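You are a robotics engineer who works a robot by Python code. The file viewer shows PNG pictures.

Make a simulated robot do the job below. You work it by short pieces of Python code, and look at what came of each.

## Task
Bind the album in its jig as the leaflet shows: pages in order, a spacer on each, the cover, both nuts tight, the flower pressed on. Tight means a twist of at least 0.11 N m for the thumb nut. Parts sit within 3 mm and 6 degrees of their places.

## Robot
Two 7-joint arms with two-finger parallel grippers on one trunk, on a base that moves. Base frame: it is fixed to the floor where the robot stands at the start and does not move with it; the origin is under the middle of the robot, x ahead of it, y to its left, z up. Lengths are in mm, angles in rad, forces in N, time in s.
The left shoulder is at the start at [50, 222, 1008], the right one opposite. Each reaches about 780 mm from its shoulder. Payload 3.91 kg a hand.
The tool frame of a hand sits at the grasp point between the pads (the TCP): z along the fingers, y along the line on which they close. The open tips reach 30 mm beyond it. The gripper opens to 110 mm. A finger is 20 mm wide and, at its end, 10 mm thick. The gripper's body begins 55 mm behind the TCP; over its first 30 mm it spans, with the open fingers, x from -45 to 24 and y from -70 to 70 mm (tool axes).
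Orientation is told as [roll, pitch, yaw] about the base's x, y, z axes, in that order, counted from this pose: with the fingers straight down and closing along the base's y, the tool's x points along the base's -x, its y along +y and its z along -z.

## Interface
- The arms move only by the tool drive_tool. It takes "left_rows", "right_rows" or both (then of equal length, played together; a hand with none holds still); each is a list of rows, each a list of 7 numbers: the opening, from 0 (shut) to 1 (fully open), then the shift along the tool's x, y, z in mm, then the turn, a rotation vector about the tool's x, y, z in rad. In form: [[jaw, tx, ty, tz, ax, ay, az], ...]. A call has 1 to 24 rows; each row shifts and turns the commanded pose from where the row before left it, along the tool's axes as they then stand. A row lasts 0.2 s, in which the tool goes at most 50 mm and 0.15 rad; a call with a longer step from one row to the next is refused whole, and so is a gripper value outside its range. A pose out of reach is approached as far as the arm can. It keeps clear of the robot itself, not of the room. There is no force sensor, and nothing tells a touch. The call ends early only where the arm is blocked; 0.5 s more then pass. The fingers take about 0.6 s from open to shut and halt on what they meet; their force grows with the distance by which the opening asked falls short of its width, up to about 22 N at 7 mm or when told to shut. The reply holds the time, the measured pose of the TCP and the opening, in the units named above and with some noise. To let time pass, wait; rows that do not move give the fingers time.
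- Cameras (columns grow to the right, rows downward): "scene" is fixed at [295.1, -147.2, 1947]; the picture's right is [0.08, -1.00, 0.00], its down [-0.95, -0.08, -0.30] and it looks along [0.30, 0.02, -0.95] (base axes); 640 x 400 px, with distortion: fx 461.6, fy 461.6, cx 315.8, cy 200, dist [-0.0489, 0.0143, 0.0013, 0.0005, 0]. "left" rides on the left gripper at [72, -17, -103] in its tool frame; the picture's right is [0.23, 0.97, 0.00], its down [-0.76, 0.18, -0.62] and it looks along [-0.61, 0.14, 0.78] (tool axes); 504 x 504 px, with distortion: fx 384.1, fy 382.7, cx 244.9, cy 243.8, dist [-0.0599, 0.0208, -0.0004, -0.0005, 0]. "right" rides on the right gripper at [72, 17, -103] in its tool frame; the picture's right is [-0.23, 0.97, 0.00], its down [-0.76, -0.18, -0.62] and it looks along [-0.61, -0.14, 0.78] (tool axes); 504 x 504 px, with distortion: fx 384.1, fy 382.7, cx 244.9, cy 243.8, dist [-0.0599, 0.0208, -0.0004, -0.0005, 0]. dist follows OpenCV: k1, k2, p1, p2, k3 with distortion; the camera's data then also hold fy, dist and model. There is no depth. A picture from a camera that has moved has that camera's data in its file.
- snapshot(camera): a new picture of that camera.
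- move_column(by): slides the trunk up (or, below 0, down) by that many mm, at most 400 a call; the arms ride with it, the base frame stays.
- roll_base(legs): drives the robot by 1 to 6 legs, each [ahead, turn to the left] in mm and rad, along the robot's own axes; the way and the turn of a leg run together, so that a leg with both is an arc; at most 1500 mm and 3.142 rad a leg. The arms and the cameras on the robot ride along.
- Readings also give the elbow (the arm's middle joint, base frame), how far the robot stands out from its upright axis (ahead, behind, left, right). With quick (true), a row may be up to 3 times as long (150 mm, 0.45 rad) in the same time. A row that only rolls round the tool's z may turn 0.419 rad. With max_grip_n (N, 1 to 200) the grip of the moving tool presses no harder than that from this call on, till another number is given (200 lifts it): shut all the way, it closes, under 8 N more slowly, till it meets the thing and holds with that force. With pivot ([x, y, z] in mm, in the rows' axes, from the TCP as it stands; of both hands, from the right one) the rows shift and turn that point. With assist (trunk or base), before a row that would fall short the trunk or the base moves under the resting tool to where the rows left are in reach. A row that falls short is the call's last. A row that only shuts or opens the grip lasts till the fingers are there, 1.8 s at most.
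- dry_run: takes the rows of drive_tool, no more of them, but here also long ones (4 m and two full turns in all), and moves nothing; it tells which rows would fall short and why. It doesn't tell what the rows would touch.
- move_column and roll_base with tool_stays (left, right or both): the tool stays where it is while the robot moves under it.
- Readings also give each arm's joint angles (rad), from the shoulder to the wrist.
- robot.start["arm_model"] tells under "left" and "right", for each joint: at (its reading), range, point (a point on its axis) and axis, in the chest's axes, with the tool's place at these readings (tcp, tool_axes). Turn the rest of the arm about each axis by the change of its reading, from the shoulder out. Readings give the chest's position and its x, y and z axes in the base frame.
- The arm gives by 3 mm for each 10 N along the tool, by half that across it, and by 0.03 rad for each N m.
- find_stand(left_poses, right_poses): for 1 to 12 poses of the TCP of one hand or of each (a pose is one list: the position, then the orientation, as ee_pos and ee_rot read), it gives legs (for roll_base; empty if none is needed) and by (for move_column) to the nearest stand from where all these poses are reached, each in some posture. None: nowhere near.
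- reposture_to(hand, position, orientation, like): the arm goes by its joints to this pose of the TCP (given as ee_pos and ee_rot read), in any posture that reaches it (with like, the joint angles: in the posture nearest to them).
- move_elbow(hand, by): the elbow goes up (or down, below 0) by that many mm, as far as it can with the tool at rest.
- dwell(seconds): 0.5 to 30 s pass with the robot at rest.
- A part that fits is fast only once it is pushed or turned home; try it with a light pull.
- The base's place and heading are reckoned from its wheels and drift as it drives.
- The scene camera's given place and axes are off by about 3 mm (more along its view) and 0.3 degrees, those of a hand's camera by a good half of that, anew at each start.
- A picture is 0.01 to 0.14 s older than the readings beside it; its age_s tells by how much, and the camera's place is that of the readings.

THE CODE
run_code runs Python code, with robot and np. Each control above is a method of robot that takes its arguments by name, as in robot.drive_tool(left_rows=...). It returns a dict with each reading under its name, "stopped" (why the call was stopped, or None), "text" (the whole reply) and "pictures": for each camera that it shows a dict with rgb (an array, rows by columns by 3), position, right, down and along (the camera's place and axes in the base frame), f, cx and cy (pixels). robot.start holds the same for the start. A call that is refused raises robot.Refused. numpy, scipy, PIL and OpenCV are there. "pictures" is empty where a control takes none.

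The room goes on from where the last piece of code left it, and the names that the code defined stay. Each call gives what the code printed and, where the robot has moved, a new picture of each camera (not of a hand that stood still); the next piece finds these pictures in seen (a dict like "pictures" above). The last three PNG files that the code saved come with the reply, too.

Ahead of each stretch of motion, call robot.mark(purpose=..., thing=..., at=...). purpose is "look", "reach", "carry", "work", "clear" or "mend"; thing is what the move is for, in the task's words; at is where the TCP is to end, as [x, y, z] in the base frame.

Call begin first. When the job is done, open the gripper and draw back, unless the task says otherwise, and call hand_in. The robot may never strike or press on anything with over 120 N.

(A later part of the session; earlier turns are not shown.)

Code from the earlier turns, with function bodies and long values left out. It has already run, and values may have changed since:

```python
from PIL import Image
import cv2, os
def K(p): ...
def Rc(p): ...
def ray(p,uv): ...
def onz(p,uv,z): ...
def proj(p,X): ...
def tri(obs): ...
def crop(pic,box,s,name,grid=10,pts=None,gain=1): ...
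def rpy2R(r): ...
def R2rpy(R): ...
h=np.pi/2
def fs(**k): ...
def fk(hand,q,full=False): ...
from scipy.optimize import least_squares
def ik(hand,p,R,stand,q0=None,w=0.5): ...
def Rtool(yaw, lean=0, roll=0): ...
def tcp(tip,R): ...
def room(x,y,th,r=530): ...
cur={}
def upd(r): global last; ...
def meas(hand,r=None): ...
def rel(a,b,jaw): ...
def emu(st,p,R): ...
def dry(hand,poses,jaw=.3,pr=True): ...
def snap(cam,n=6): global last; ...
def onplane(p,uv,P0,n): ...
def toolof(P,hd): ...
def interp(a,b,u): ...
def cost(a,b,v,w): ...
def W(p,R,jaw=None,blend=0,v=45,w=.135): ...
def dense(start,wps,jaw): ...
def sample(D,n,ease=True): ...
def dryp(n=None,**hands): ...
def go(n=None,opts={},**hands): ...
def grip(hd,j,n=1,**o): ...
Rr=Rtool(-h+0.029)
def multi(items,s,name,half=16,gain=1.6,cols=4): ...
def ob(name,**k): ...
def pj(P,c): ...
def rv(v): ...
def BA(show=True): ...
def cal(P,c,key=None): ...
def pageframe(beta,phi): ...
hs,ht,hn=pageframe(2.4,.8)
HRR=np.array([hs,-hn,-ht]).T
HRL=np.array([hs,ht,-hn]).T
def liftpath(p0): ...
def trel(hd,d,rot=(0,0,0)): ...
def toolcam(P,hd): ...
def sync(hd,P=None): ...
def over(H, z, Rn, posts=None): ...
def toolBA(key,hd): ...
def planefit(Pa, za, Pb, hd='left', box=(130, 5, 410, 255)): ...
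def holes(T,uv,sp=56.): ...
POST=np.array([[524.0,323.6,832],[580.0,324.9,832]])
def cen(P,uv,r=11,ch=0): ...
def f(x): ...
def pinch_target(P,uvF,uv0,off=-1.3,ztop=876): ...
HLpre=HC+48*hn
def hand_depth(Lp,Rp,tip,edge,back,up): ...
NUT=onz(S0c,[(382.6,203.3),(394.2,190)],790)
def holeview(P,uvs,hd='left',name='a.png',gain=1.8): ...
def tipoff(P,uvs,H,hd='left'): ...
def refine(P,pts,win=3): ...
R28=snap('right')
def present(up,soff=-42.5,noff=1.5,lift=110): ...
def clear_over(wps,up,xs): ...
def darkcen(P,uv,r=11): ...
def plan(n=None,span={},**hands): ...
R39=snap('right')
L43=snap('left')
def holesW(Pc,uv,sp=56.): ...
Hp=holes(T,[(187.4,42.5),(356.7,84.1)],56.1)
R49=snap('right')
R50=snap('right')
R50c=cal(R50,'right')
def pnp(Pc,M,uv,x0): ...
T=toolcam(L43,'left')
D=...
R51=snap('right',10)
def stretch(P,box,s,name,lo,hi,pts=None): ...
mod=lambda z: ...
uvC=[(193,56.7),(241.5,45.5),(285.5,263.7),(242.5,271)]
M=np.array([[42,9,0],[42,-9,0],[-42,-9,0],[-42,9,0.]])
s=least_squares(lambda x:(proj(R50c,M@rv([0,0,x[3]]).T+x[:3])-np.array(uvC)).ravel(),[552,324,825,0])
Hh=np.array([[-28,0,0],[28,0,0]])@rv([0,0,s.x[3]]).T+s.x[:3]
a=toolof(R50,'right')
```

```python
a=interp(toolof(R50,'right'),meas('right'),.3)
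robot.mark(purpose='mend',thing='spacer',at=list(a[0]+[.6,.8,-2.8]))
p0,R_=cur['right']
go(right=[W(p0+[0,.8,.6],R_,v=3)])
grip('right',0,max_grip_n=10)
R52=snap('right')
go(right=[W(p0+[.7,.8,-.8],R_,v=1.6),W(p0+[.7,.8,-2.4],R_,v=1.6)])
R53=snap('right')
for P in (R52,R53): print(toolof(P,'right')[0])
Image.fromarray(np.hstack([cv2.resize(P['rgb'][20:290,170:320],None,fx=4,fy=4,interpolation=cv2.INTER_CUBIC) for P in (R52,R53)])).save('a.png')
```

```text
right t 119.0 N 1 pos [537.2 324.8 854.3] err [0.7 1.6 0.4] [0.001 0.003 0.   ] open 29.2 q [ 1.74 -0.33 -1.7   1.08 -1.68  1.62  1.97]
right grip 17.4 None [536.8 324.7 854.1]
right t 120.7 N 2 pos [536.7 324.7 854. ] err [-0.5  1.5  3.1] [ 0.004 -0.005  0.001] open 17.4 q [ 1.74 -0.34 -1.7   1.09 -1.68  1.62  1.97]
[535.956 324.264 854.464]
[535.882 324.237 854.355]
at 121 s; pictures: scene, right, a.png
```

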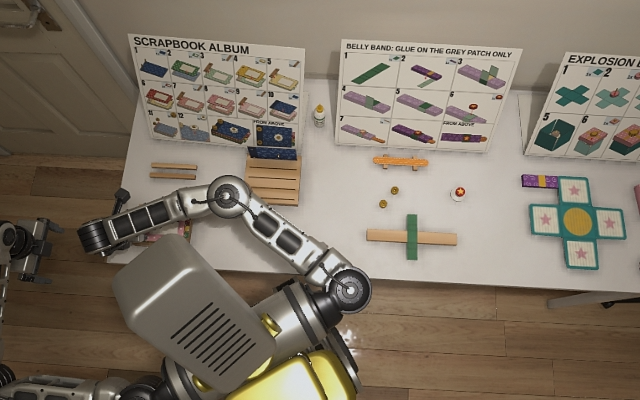

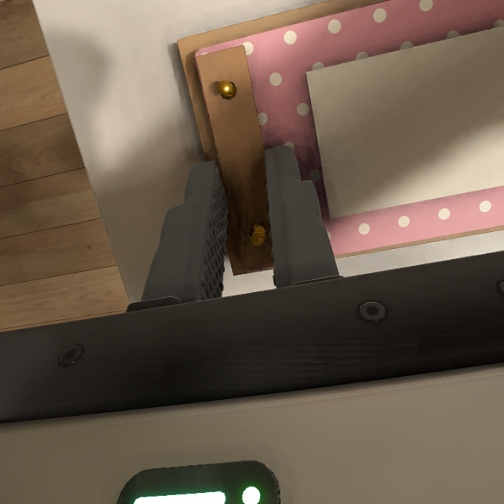

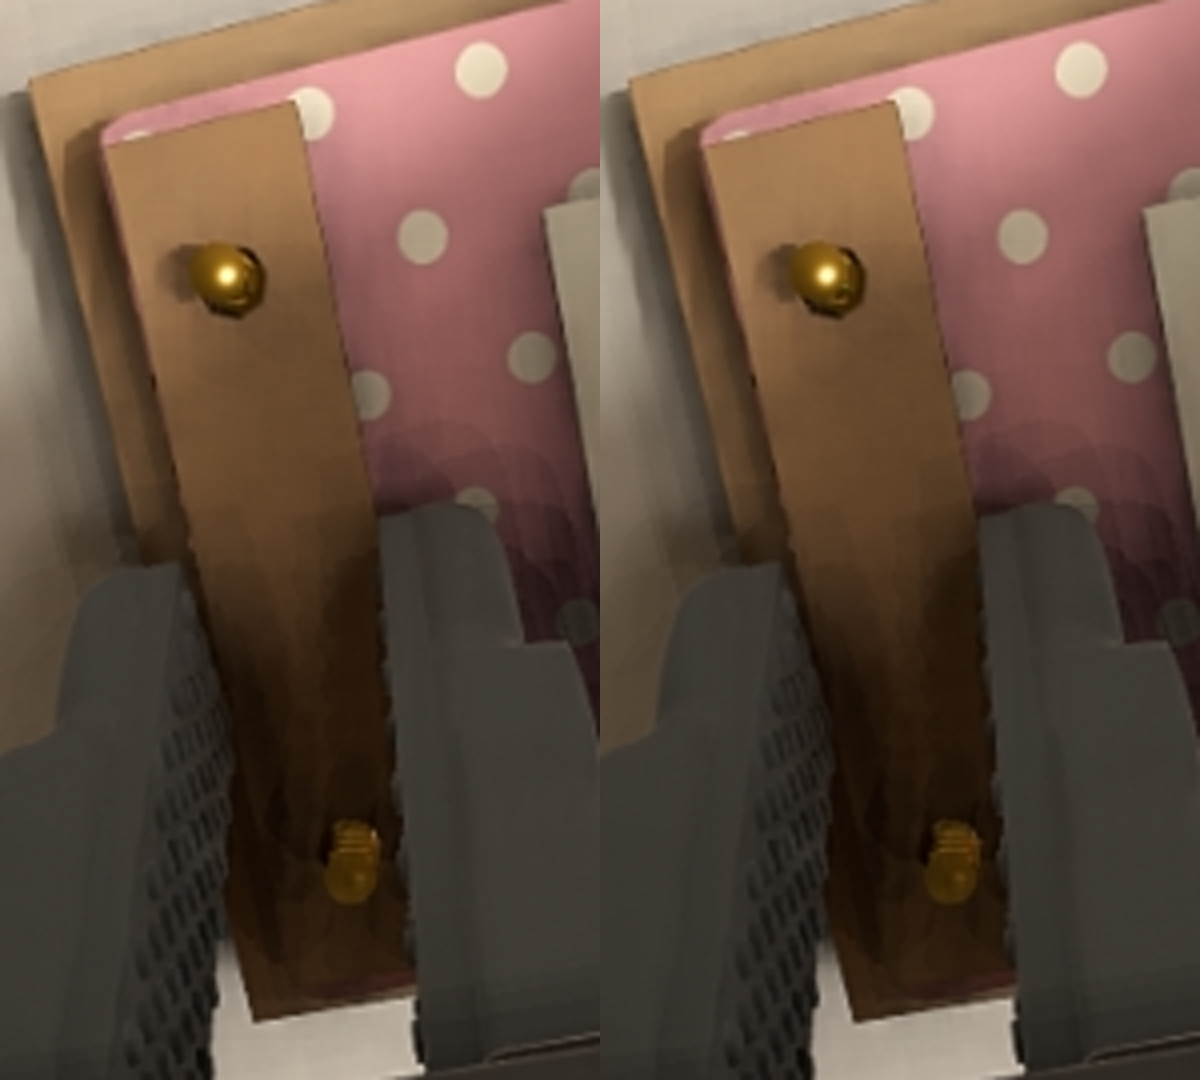

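```python
stretch(R53,(205,200,305,285),11,'a.png',15,130)
stretch(R53,(165,25,275,125),10,'b.png',40,230)
```

```text
at 121 s; pictures: a.png, b.png
```

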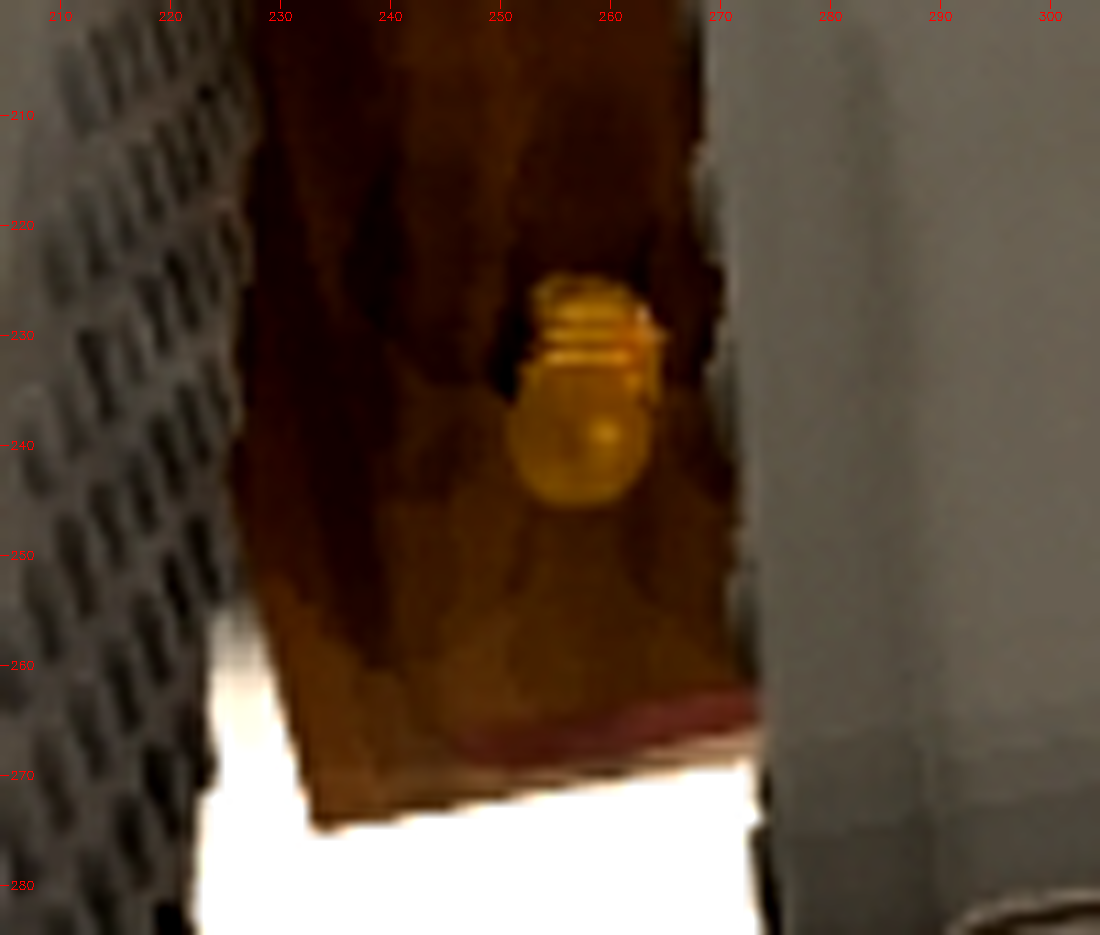

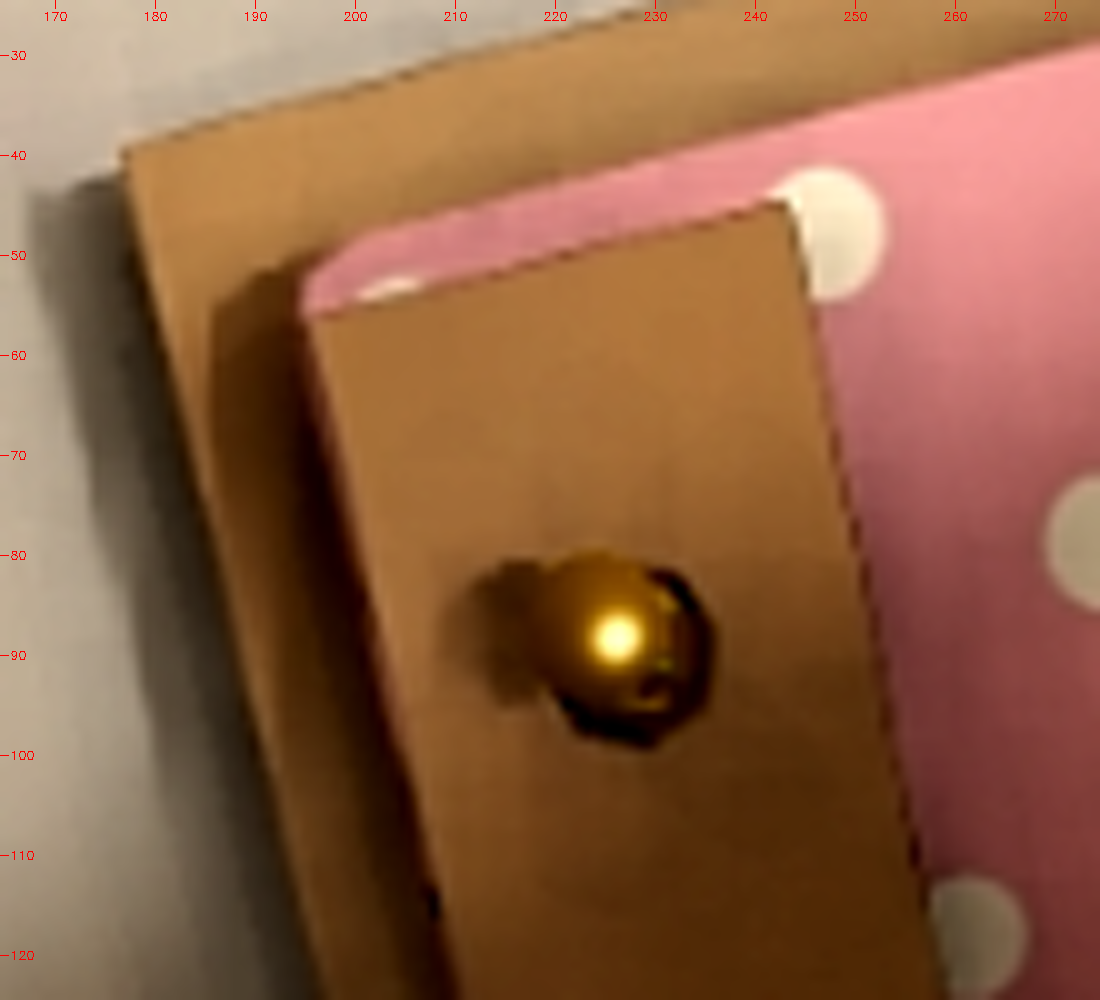

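```python
robot.mark(purpose='clear',thing='spacer',at=list(cur['right'][0]+[0,0,40]))
grip('right',.27,max_grip_n=200)
R54=snap('right');stretch(R54,(165,25,325,290),4,'a.png',15,200)
robot.mark(purpose='reach',thing='cover',at=[761.5,-27,881])
wR=[W(cur['right'][0]+[0,0,48],cur['right'][1],blend=25,v=35),W([700,130,945],Rtool(-1.9,-.05),jaw=.15,blend=70,w=.148),W([761.5,-27,942],Rr,blend=18),W([761.5,-27,921],Rr,v=15)]
if dryp(right=wR):
    go(right=wR);R55=snap('right');crop(R55,(180,0,340,230),5,'b.png',10,gain=1.4)
```

```text
right grip 29.1 None [536.5 324.7 851.7]
dry 16 every row is in reach
right t 125.0 N 16 pos [759.1 -25.6 919.4] err [-2.4  1.4 -1.6] [ 0.003 -0.004  0.001] open 16.4 q [ 1.74  1.   -1.45  1.78 -1.43  1.8  -0.21]
at 125 s; pictures: scene, right, a.png, b.png
```

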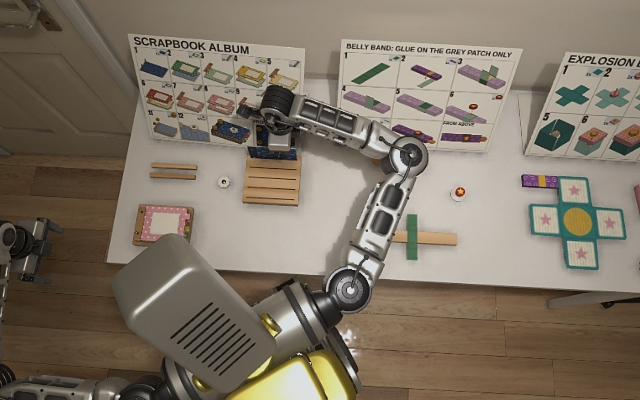

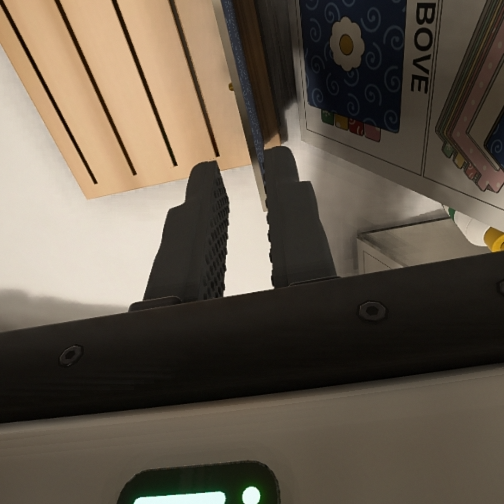

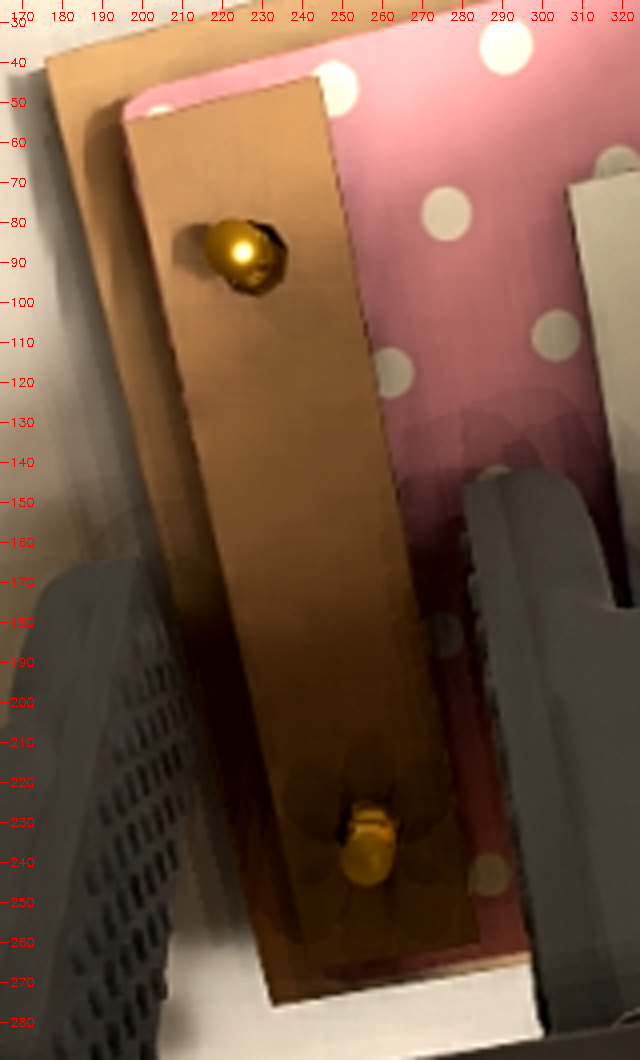

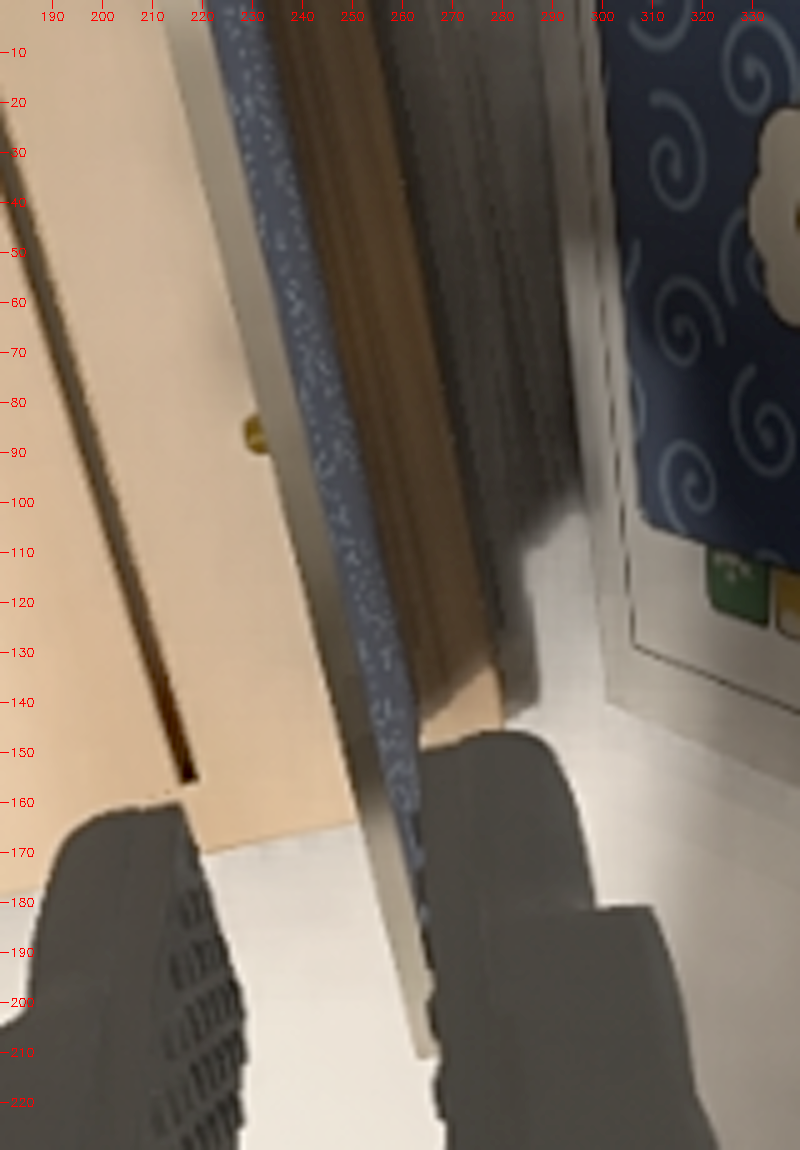

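```python
pt=pinch_target(R55,(266.5,211),(217,0),off=0); a=toolof(R55,'right');print(pt,a[0],cur['right'][0])
cur['right']=interp(cur['right'],a,.7)
wR=[W(pt+[0,0,27],Rr,blend=6,v=12),W(pt-[0,0,1],Rr,v=12)]
wL=[W([505,395,895],Rtool(-h))]
if dryp(right=wR,left=wL):
    go(right=wR,left=wL); r=grip('right',0)
    L56=snap('left',10);crop(L56,(200,150,420,290),6,'a.png',10,gain=1.5)
```

```text
edge [763.483 -52.664 876.    761.569  33.127 876.   ] yaw 0.022308368890997077
[762.914 -27.17  881.   ] [758.614 -25.684 921.149] [761.5 -27.  921. ]
dry 5 every row is in reach
right t 126.4 N 5 pos [764.3 -27.1 878.6] err [ 1.4  0.1 -1.4] [ 0.003  0.005 -0.002] open 16.4 q [ 1.66  1.02 -1.48  1.79 -1.48  1.72 -0.23]
left t 126.4 N 5 pos [504.9 393.6 895.5] err [-0.1 -1.4  0.5] [-0.    -0.004 -0.005] open 110.2 q [ 1.72  0.81 -1.52  1.7   1.69 -1.71 -1.26]
right grip 2.6 None [764.1 -27.2 878.5]
at 127 s; pictures: scene, right, left, a.png
```

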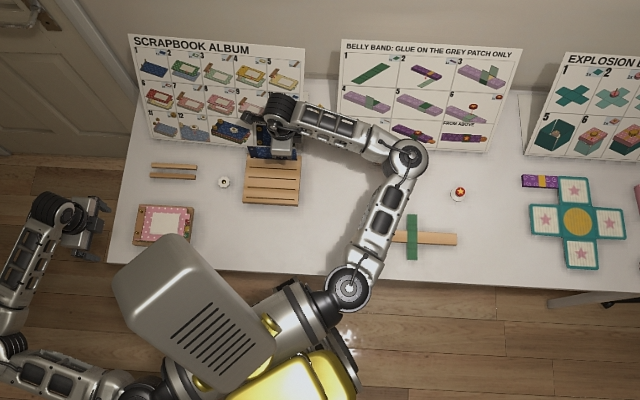

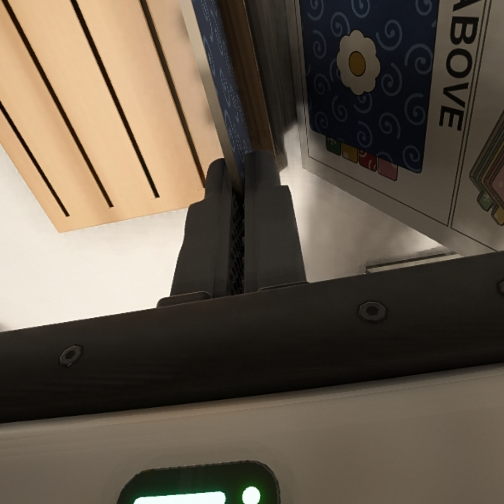

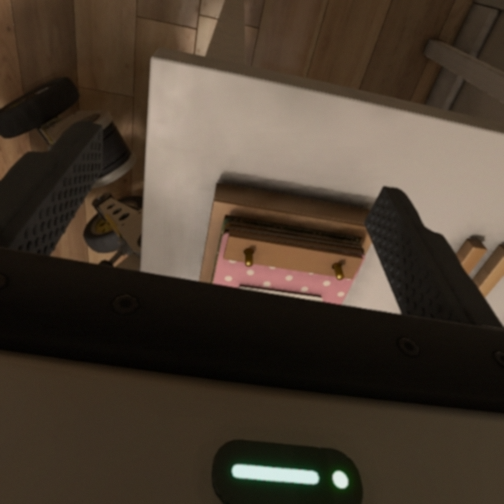

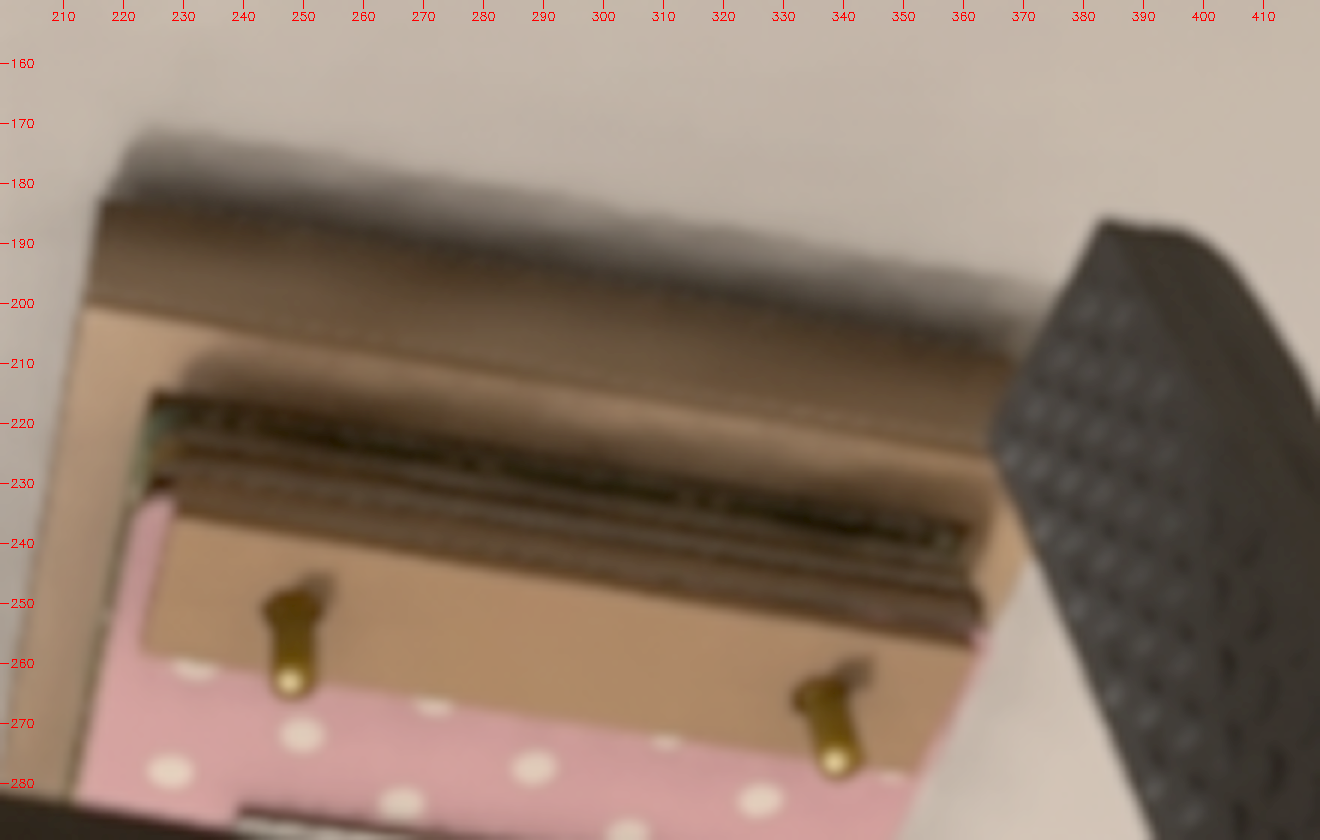

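```python
L56c=cal(L56,'left');ey=np.array([-.023,1,0])
print('tips',onplane(L56c,[(248,262.5),(338.7,276)],POST[0],ey),'\nspacer top',onplane(L56c,[(248.3,251.5),(336,265.5)],POST[0],ey))
print('spine edges',onplane(L56c,[(290,224),(290,232.5),(290,237.3),(290,245.5)],POST[0]+[0,10.5,0],ey)[:,2])
up=meas('right')[0][2]-876;cur['right']=interp(cur['right'],meas('right'),.5)
wR=present(up,noff=0,lift=90);wL=[W(HLpre,HRL)]
robot.mark(purpose='carry',thing='cover',at=list(wR[-1]['p']))
if dryp(right=wR,left=wL):
    go(right=wR,left=wL); L57=snap('left');R57=snap('right')
    crop(L57,(115,0,405,290),4,'a.png',20,gain=1.5)
    crop(R57,(120,0,300,200),5,'b.png',20,gain=1.3)
```

```text
tips [[522.947 323.576 831.713]
 [578.742 324.859 831.601]] 
spacer top [[523.243 323.583 821.625]
 [578.919 324.863 822.063]]
spine edges [800.574 809.853 814.848 823.005]
dry 12 every row is in reach
right t 129.9 N 12 pos [626.2 107.1 953.6] err [-0.2  1.5  0.5] [0.003 0.004 0.001] open 2.6 q [ 1.6   0.9  -1.36  1.83 -0.88  1.26  0.68]
left t 129.9 N 12 pos [605.  182.9 954. ] err [-0.3  0.3 -0.4] [-0.    -0.    -0.001] open 110.2 q [ 1.56  0.6  -1.27  1.92  1.66 -1.08 -1.58]
at 130 s; pictures: scene, right, left, a.png, b.png
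```

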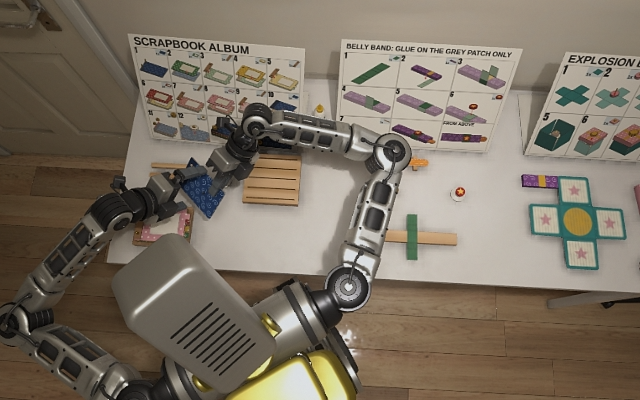

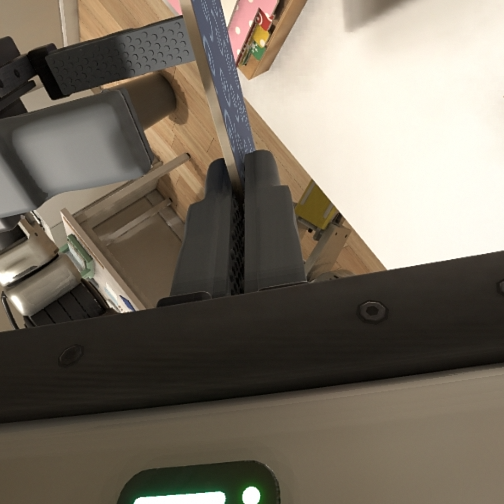

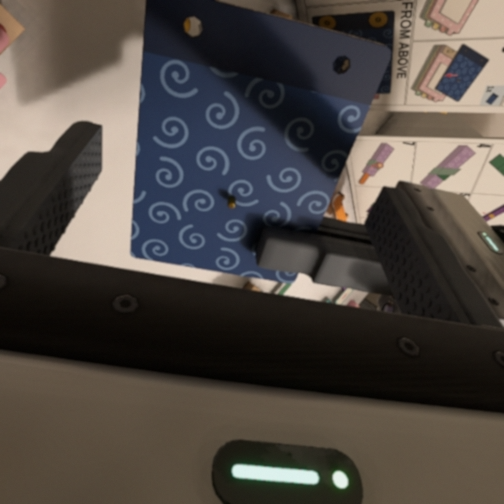

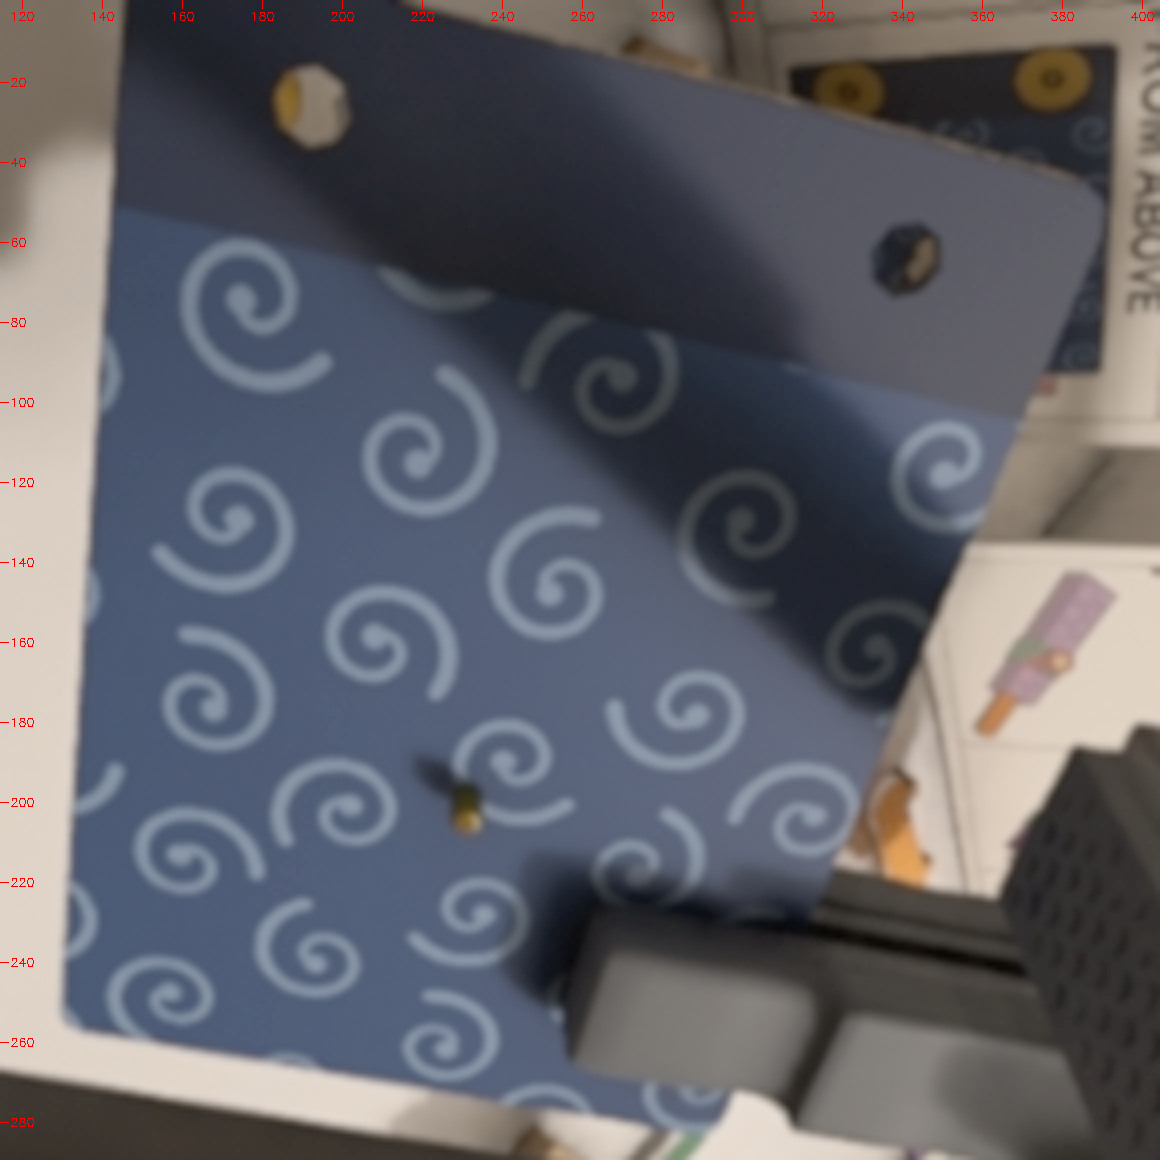

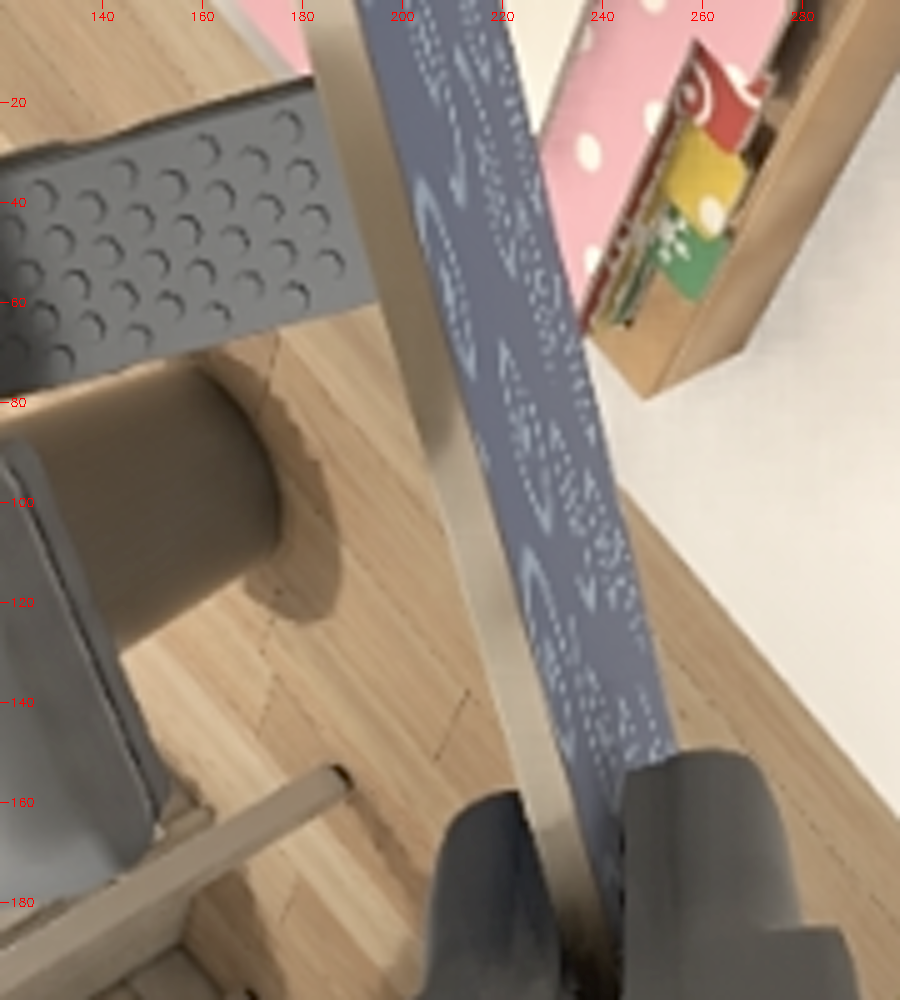

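```python
T=toolcam(L57,'left');Hk=holes(T,[(192.5,26),(341,64.3)],56.1);print(Hk,'stud',onz(T,[(231,199)],Hk[0,2])-Hk.mean(0))
hand_depth(L57,R57,[(185.5,14),(197.3,58.5)],[(179.5,0),(190.5,0),(215,120),(224,120)],[(219.5,0),(252,140)],2.5)
m=Hk.mean(0);dz=m[2]-24.3
p,R=trel('left',[m[0]-45,m[1]-.1,dz],[-.004,0,-(Hk[1,0]-Hk[0,0])/56]);print(dz)
robot.mark(purpose='reach',thing='cover (handover to the left hand)',at=list(p))
go(left=[W(p,R,v=14)])
grip('left',0,max_grip_n=16)
L58=snap('left');R58=snap('right')
crop(R58,(100,0,330,200),4,'a.png',20,gain=1.3)
crop(L58,(120,0,430,140),4,'b.png',20,gain=1.5)
```

```text
[[ 46.1   -29.38   47.6  ]
 [ 46.052  26.72   47.6  ]] stud [-67.719   0.175   0.   ]
tips y [-16.368 -16.832] top edge y [-0.743  1.761 -0.526  1.906] bottom back y [1.439 1.137]
tips by FK [ 41.623 -16.847 102.193]
23.29960415494477
left t 130.8 N 2 pos [616.7 172.2 937.2] err [-0.6 -0.9  0.5] [-0.    -0.004 -0.   ] open 110.2 q [ 1.52  0.56 -1.3   1.89  1.61 -1.04 -1.57]
left grip 89.2 None [616.6 172.3 936.8]
at 132 s; pictures: scene, left, a.png, b.png
```

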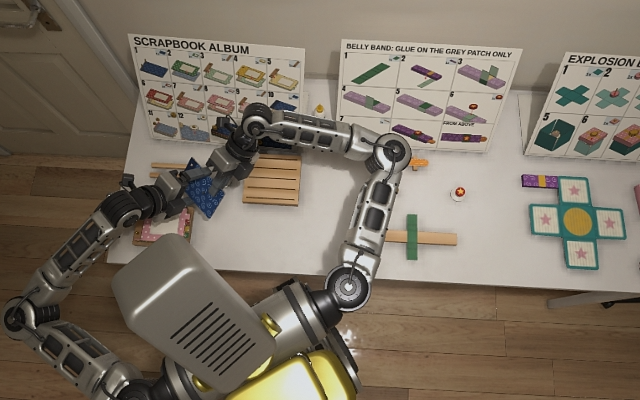

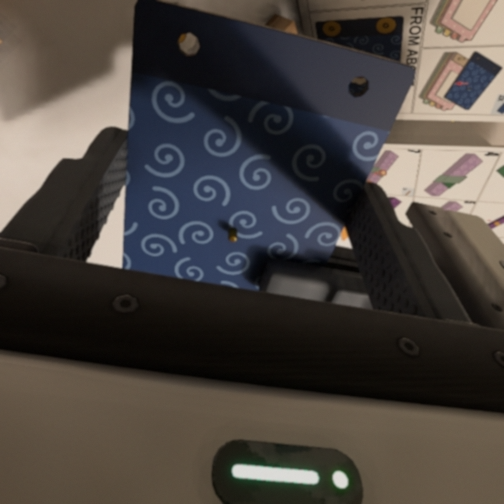

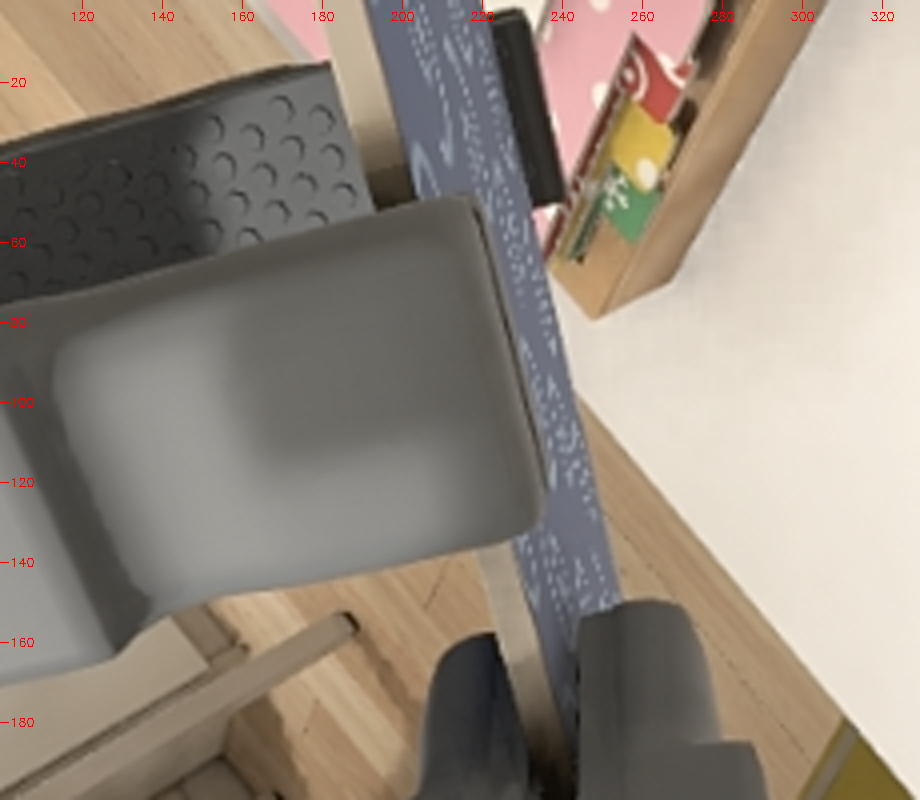

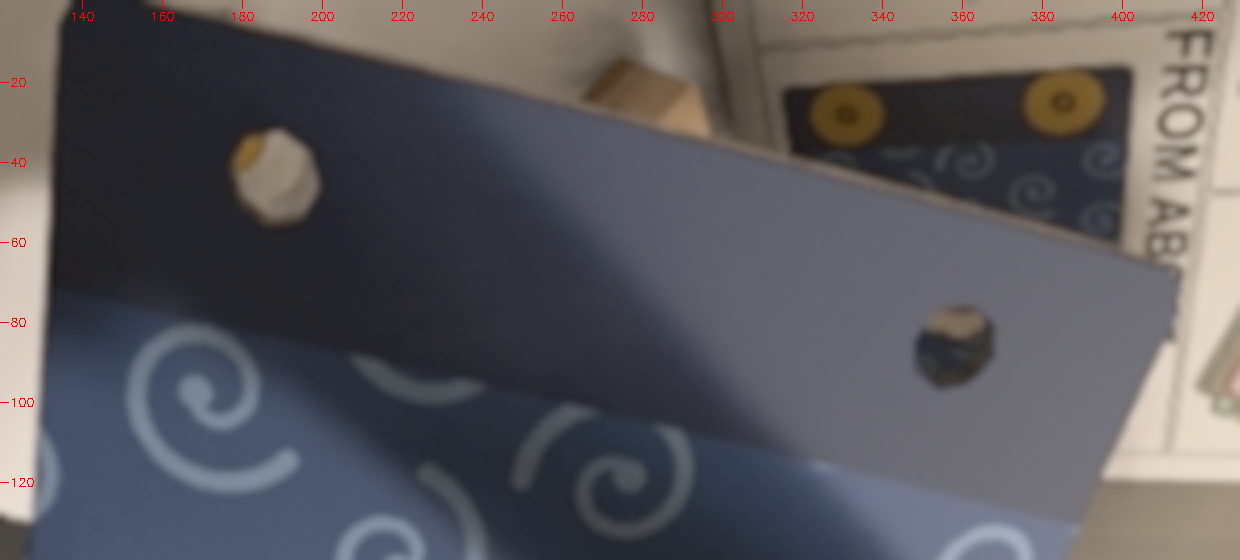

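```python
T=toolcam(L58,'left');Hk=holes(T,[(188.3,44),(358,86.3)],56.1);print(Hk)
pL,RL=over(Hk,847,Rtool(-h))
robot.mark(purpose='carry',thing='cover',at=list(pL))
grip('right',.15)
cur['left']=interp(cur['left'],toolof(L58,'left'),.4)
RN=Rtool(-.6);n1=NUT[0]
wR=[W(cur['right'][0]+42*ht,HRR,blend=18),W([665,-130,945],Rtool(-1.3),blend=90,jaw=.38,w=.148),W([n1[0],n1[1],885],RN,blend=30,w=.148),W([n1[0],n1[1],848],RN,v=22)]
wL=[W(cur['left'][0]-12*ht,cur['left'][1],blend=6,v=12),W(pL+[0,0,22],RL,blend=12),W(pL,RL,v=12)]
if dryp(right=wR,left=wL):
    go(right=wR,left=wL); L59=snap('left');R59=snap('right')
    crop(L59,(120,0,430,140),4,'a.png',20,gain=1.7,pts=proj(cal(L59,'left'),POST))
    crop(R59,(170,70,320,270),6,'b.png',10,gain=1.3)
```

```text
[[ 44.864 -27.984  24.391]
 [ 44.969  28.116  24.391]]
right grip 16.6 None [626.3 107.  953.5]
dry 17 every row is in reach
right t 136.2 N 17 pos [ 661.1 -288.9  849.7] err [-1.1  0.4  1.7] [0.002 0.001 0.001] open 41.9 q [ 1.6   2.07 -1.48  2.32 -1.5   1.67 -1.7 ]
left t 136.2 N 17 pos [554.6 279.2 869.7] err [ 1.7 -0.1 -1.7] [-0.001 -0.005 -0.003] open 89.1 q [ 1.71  0.52 -1.58  1.73  1.7  -1.61 -0.94]
at 136 s; pictures: scene, right, left, a.png, b.png
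```

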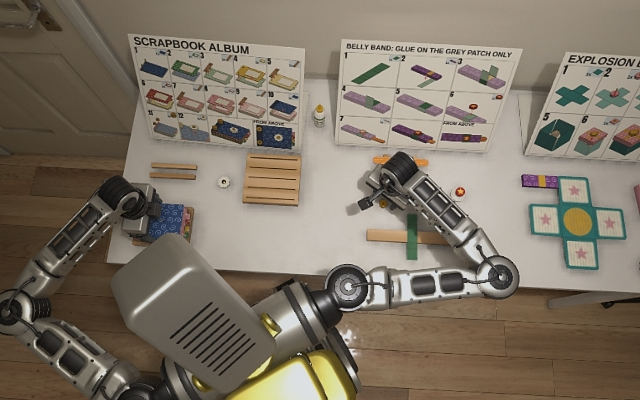

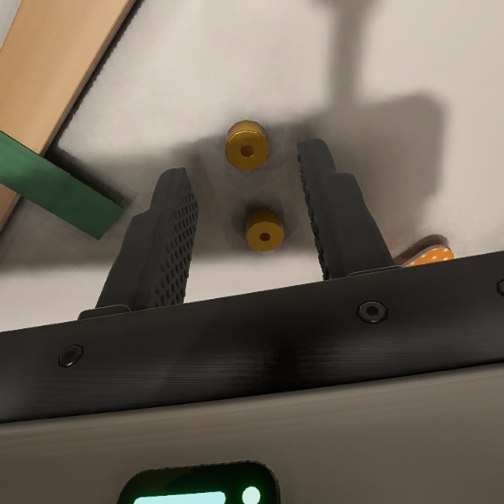

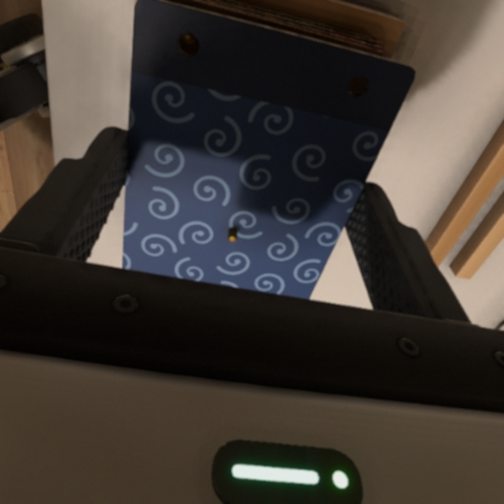

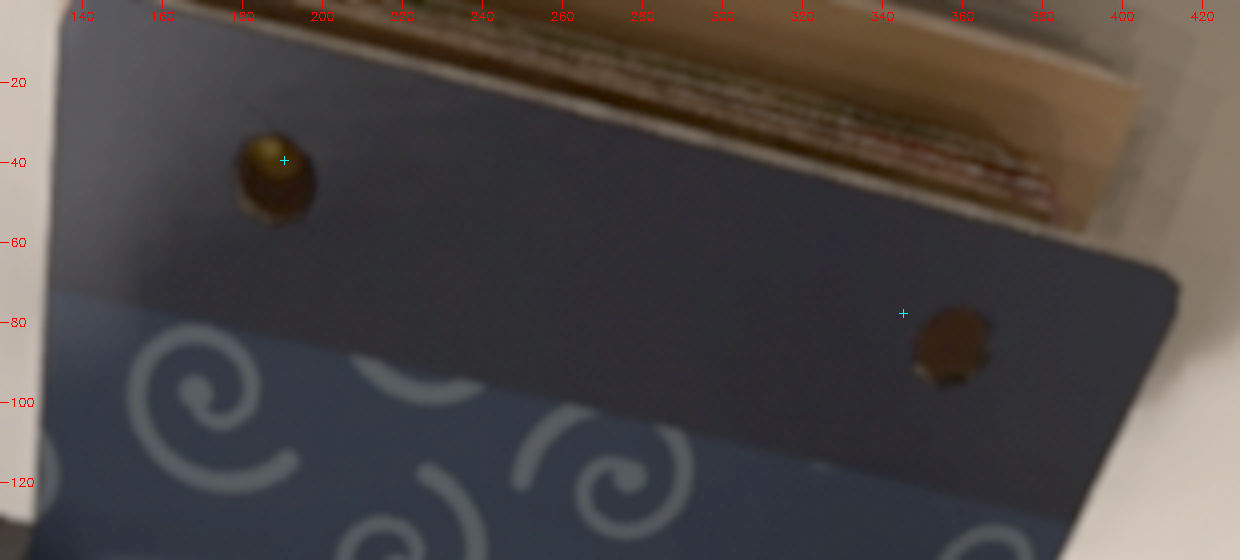

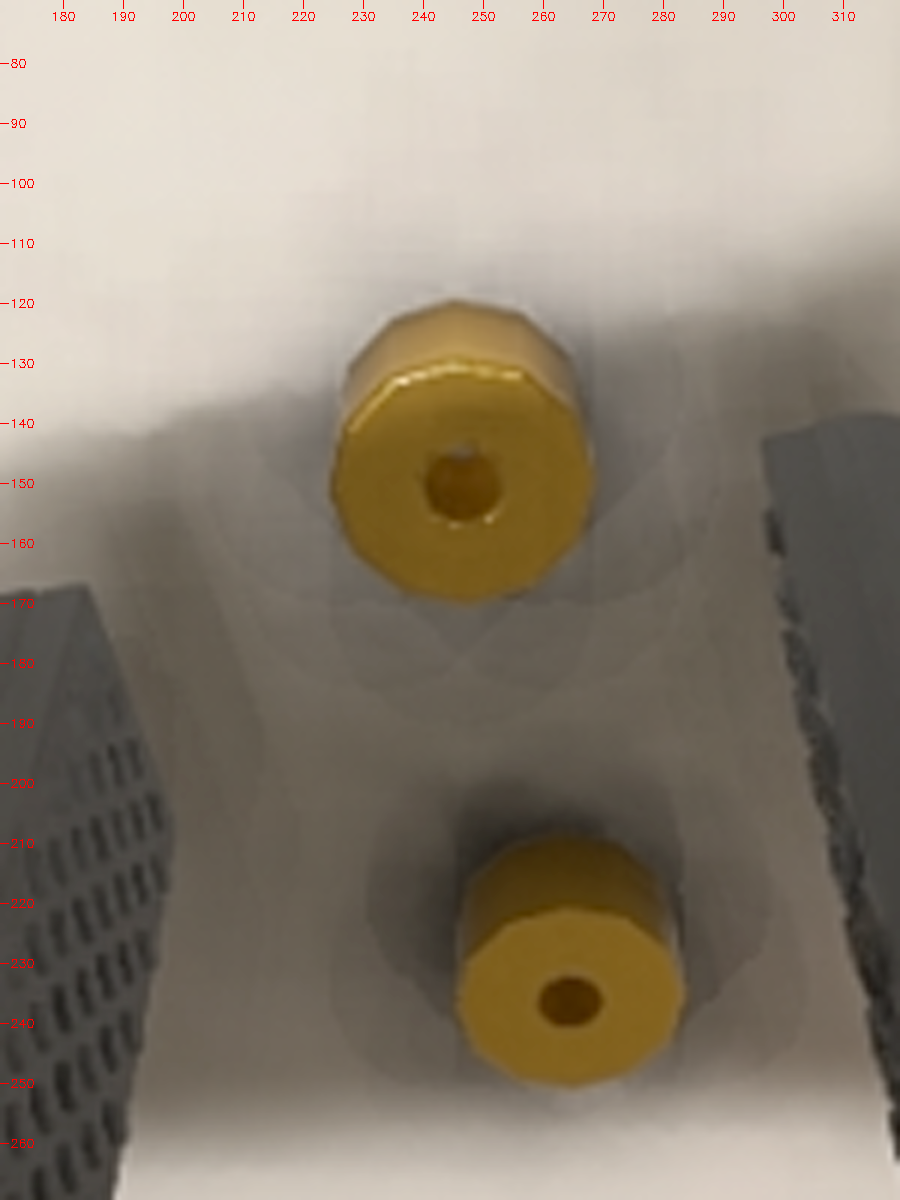

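```python
R59c=cal(R59,'right')
def nutfit(Pc,cen_uv,lr,front_bot,ztab=779.5):
    def f(x):
        c=np.array([x[0],x[1],ztab+x[3]]);v=Pc['position']-c;v[2]=0;v/=np.linalg.norm(v);w=np.cross([0,0,1],v)
        return np.r_[proj(Pc,c)-cen_uv,abs(proj(Pc,c+x[2]*w)[0]-proj(Pc,c-x[2]*w)[0])-(lr[1]-lr[0]),proj(Pc,c+x[2]*v-[0,0,x[3]])[1]-front_bot]
    return least_squares(f,[680,-300,10,12]).x
N1=nutfit(R59c,(246.6,150.3),(224.7,268.6),119.3);N2=nutfit(R59c,(264.5,236.3),(245.5,283.7),208.5);print(N1,N2,toolof(R59,'right')[0],meas('right')[0])
T=toolcam(L59,'left');Hk=holes(T,[(188.3,44),(357.6,86.3)],56.1)
zt_=(toolof(L59,'left')[0][2]+meas('left')[0][2])/2
o=onz(T,[(186.3,36.3)],zt_-832)-Hk[0];print(o,zt_)
p,R_=trel('left',[o[0],o[1],zt_-Hk[0,2]-838])
go(left=[W(p,R_,v=5)]);L60=snap('left');holeview(L60,[(188.3,44),(357.6,86.3)],gain=2.3)
```

```text
[ 662.871 -289.29     9.811   11.932] [ 702.995 -318.913   10.061   11.38 ] [ 661.204 -288.755  849.497] [ 661.1 -288.9  849.7]
[-0.654 -2.17  13.528] 870.2168025881689
left t 136.8 N 2 pos [552.7 277.8 862.2] err [ 2.  -0.8 -1.7] [-0.003 -0.003 -0.003] open 89.1 q [ 1.69  0.52 -1.59  1.74  1.68 -1.59 -0.93]
pred tips [194.394  42.436 356.99   83.083]
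at 137 s; pictures: scene, left, a.png
```

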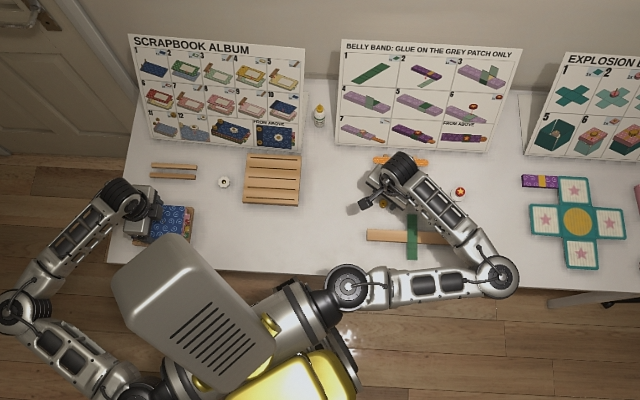

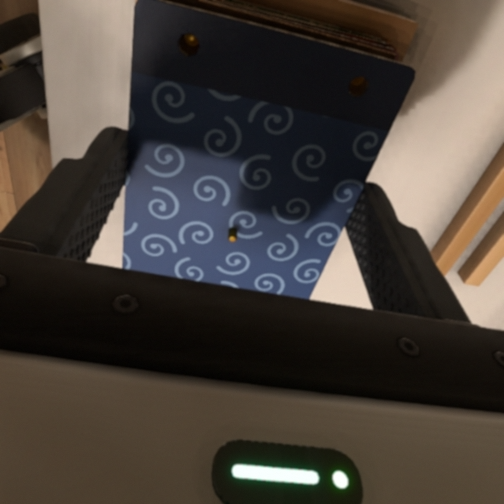

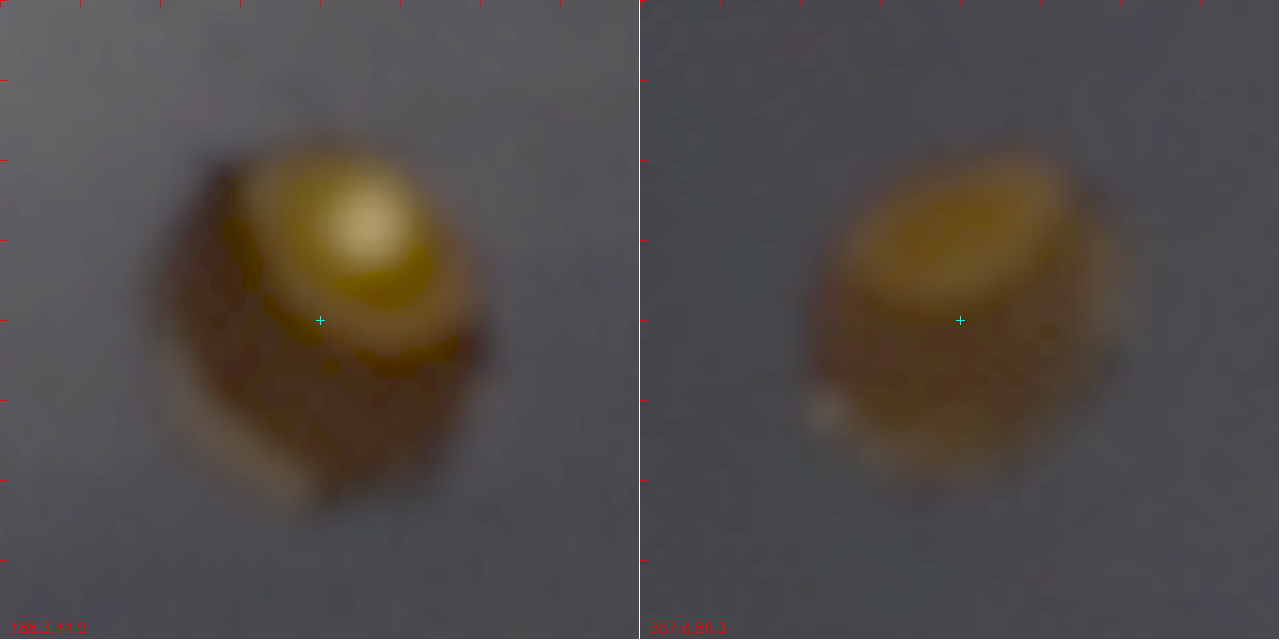

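```python
o=tipoff(L60,[(191.5,38.3),(356,78.3)],Hk)
p1,R_=trel('left',[o[0],o[1],2.5]);p2,_=trel('left',[o[0],o[1],12.3])
cur['right']=interp(cur['right'],toolof(R59,'right'),.8)
gN=np.array([N1[0],N1[1],814.3])
go(left=[W(p1,R_,v=2.5),W(p2,R_,v=4)],right=[W(gN+[0,0,14],RN,blend=5,v=12),W(gN,RN,v=7)])
L61=snap('left');R61=snap('right')
crop(L61,(120,0,430,140),4,'a.png',20,gain=1.9)
crop(R61,(170,110,320,290),6,'b.png',10,gain=1.3)
```

```text
tip z in tool 30.274213457138558 offset [0.708 0.275 1.166 0.344]
left t 138.1 N 5 pos [551.2 280.5 852.7] err [0.2 0.9 1.1] [-0.001 -0.005 -0.003] open 89.1 q [ 1.67  0.53 -1.6   1.75  1.66 -1.58 -0.93]
right t 138.1 N 5 pos [ 666.  -289.1  812.3] err [ 3.1  0.2 -2. ] [0.002 0.001 0.001] open 41.9 q [ 1.55  2.07 -1.59  2.31 -1.59  1.53 -1.71]
at 138 s; pictures: scene, right, left, a.png, b.png
```

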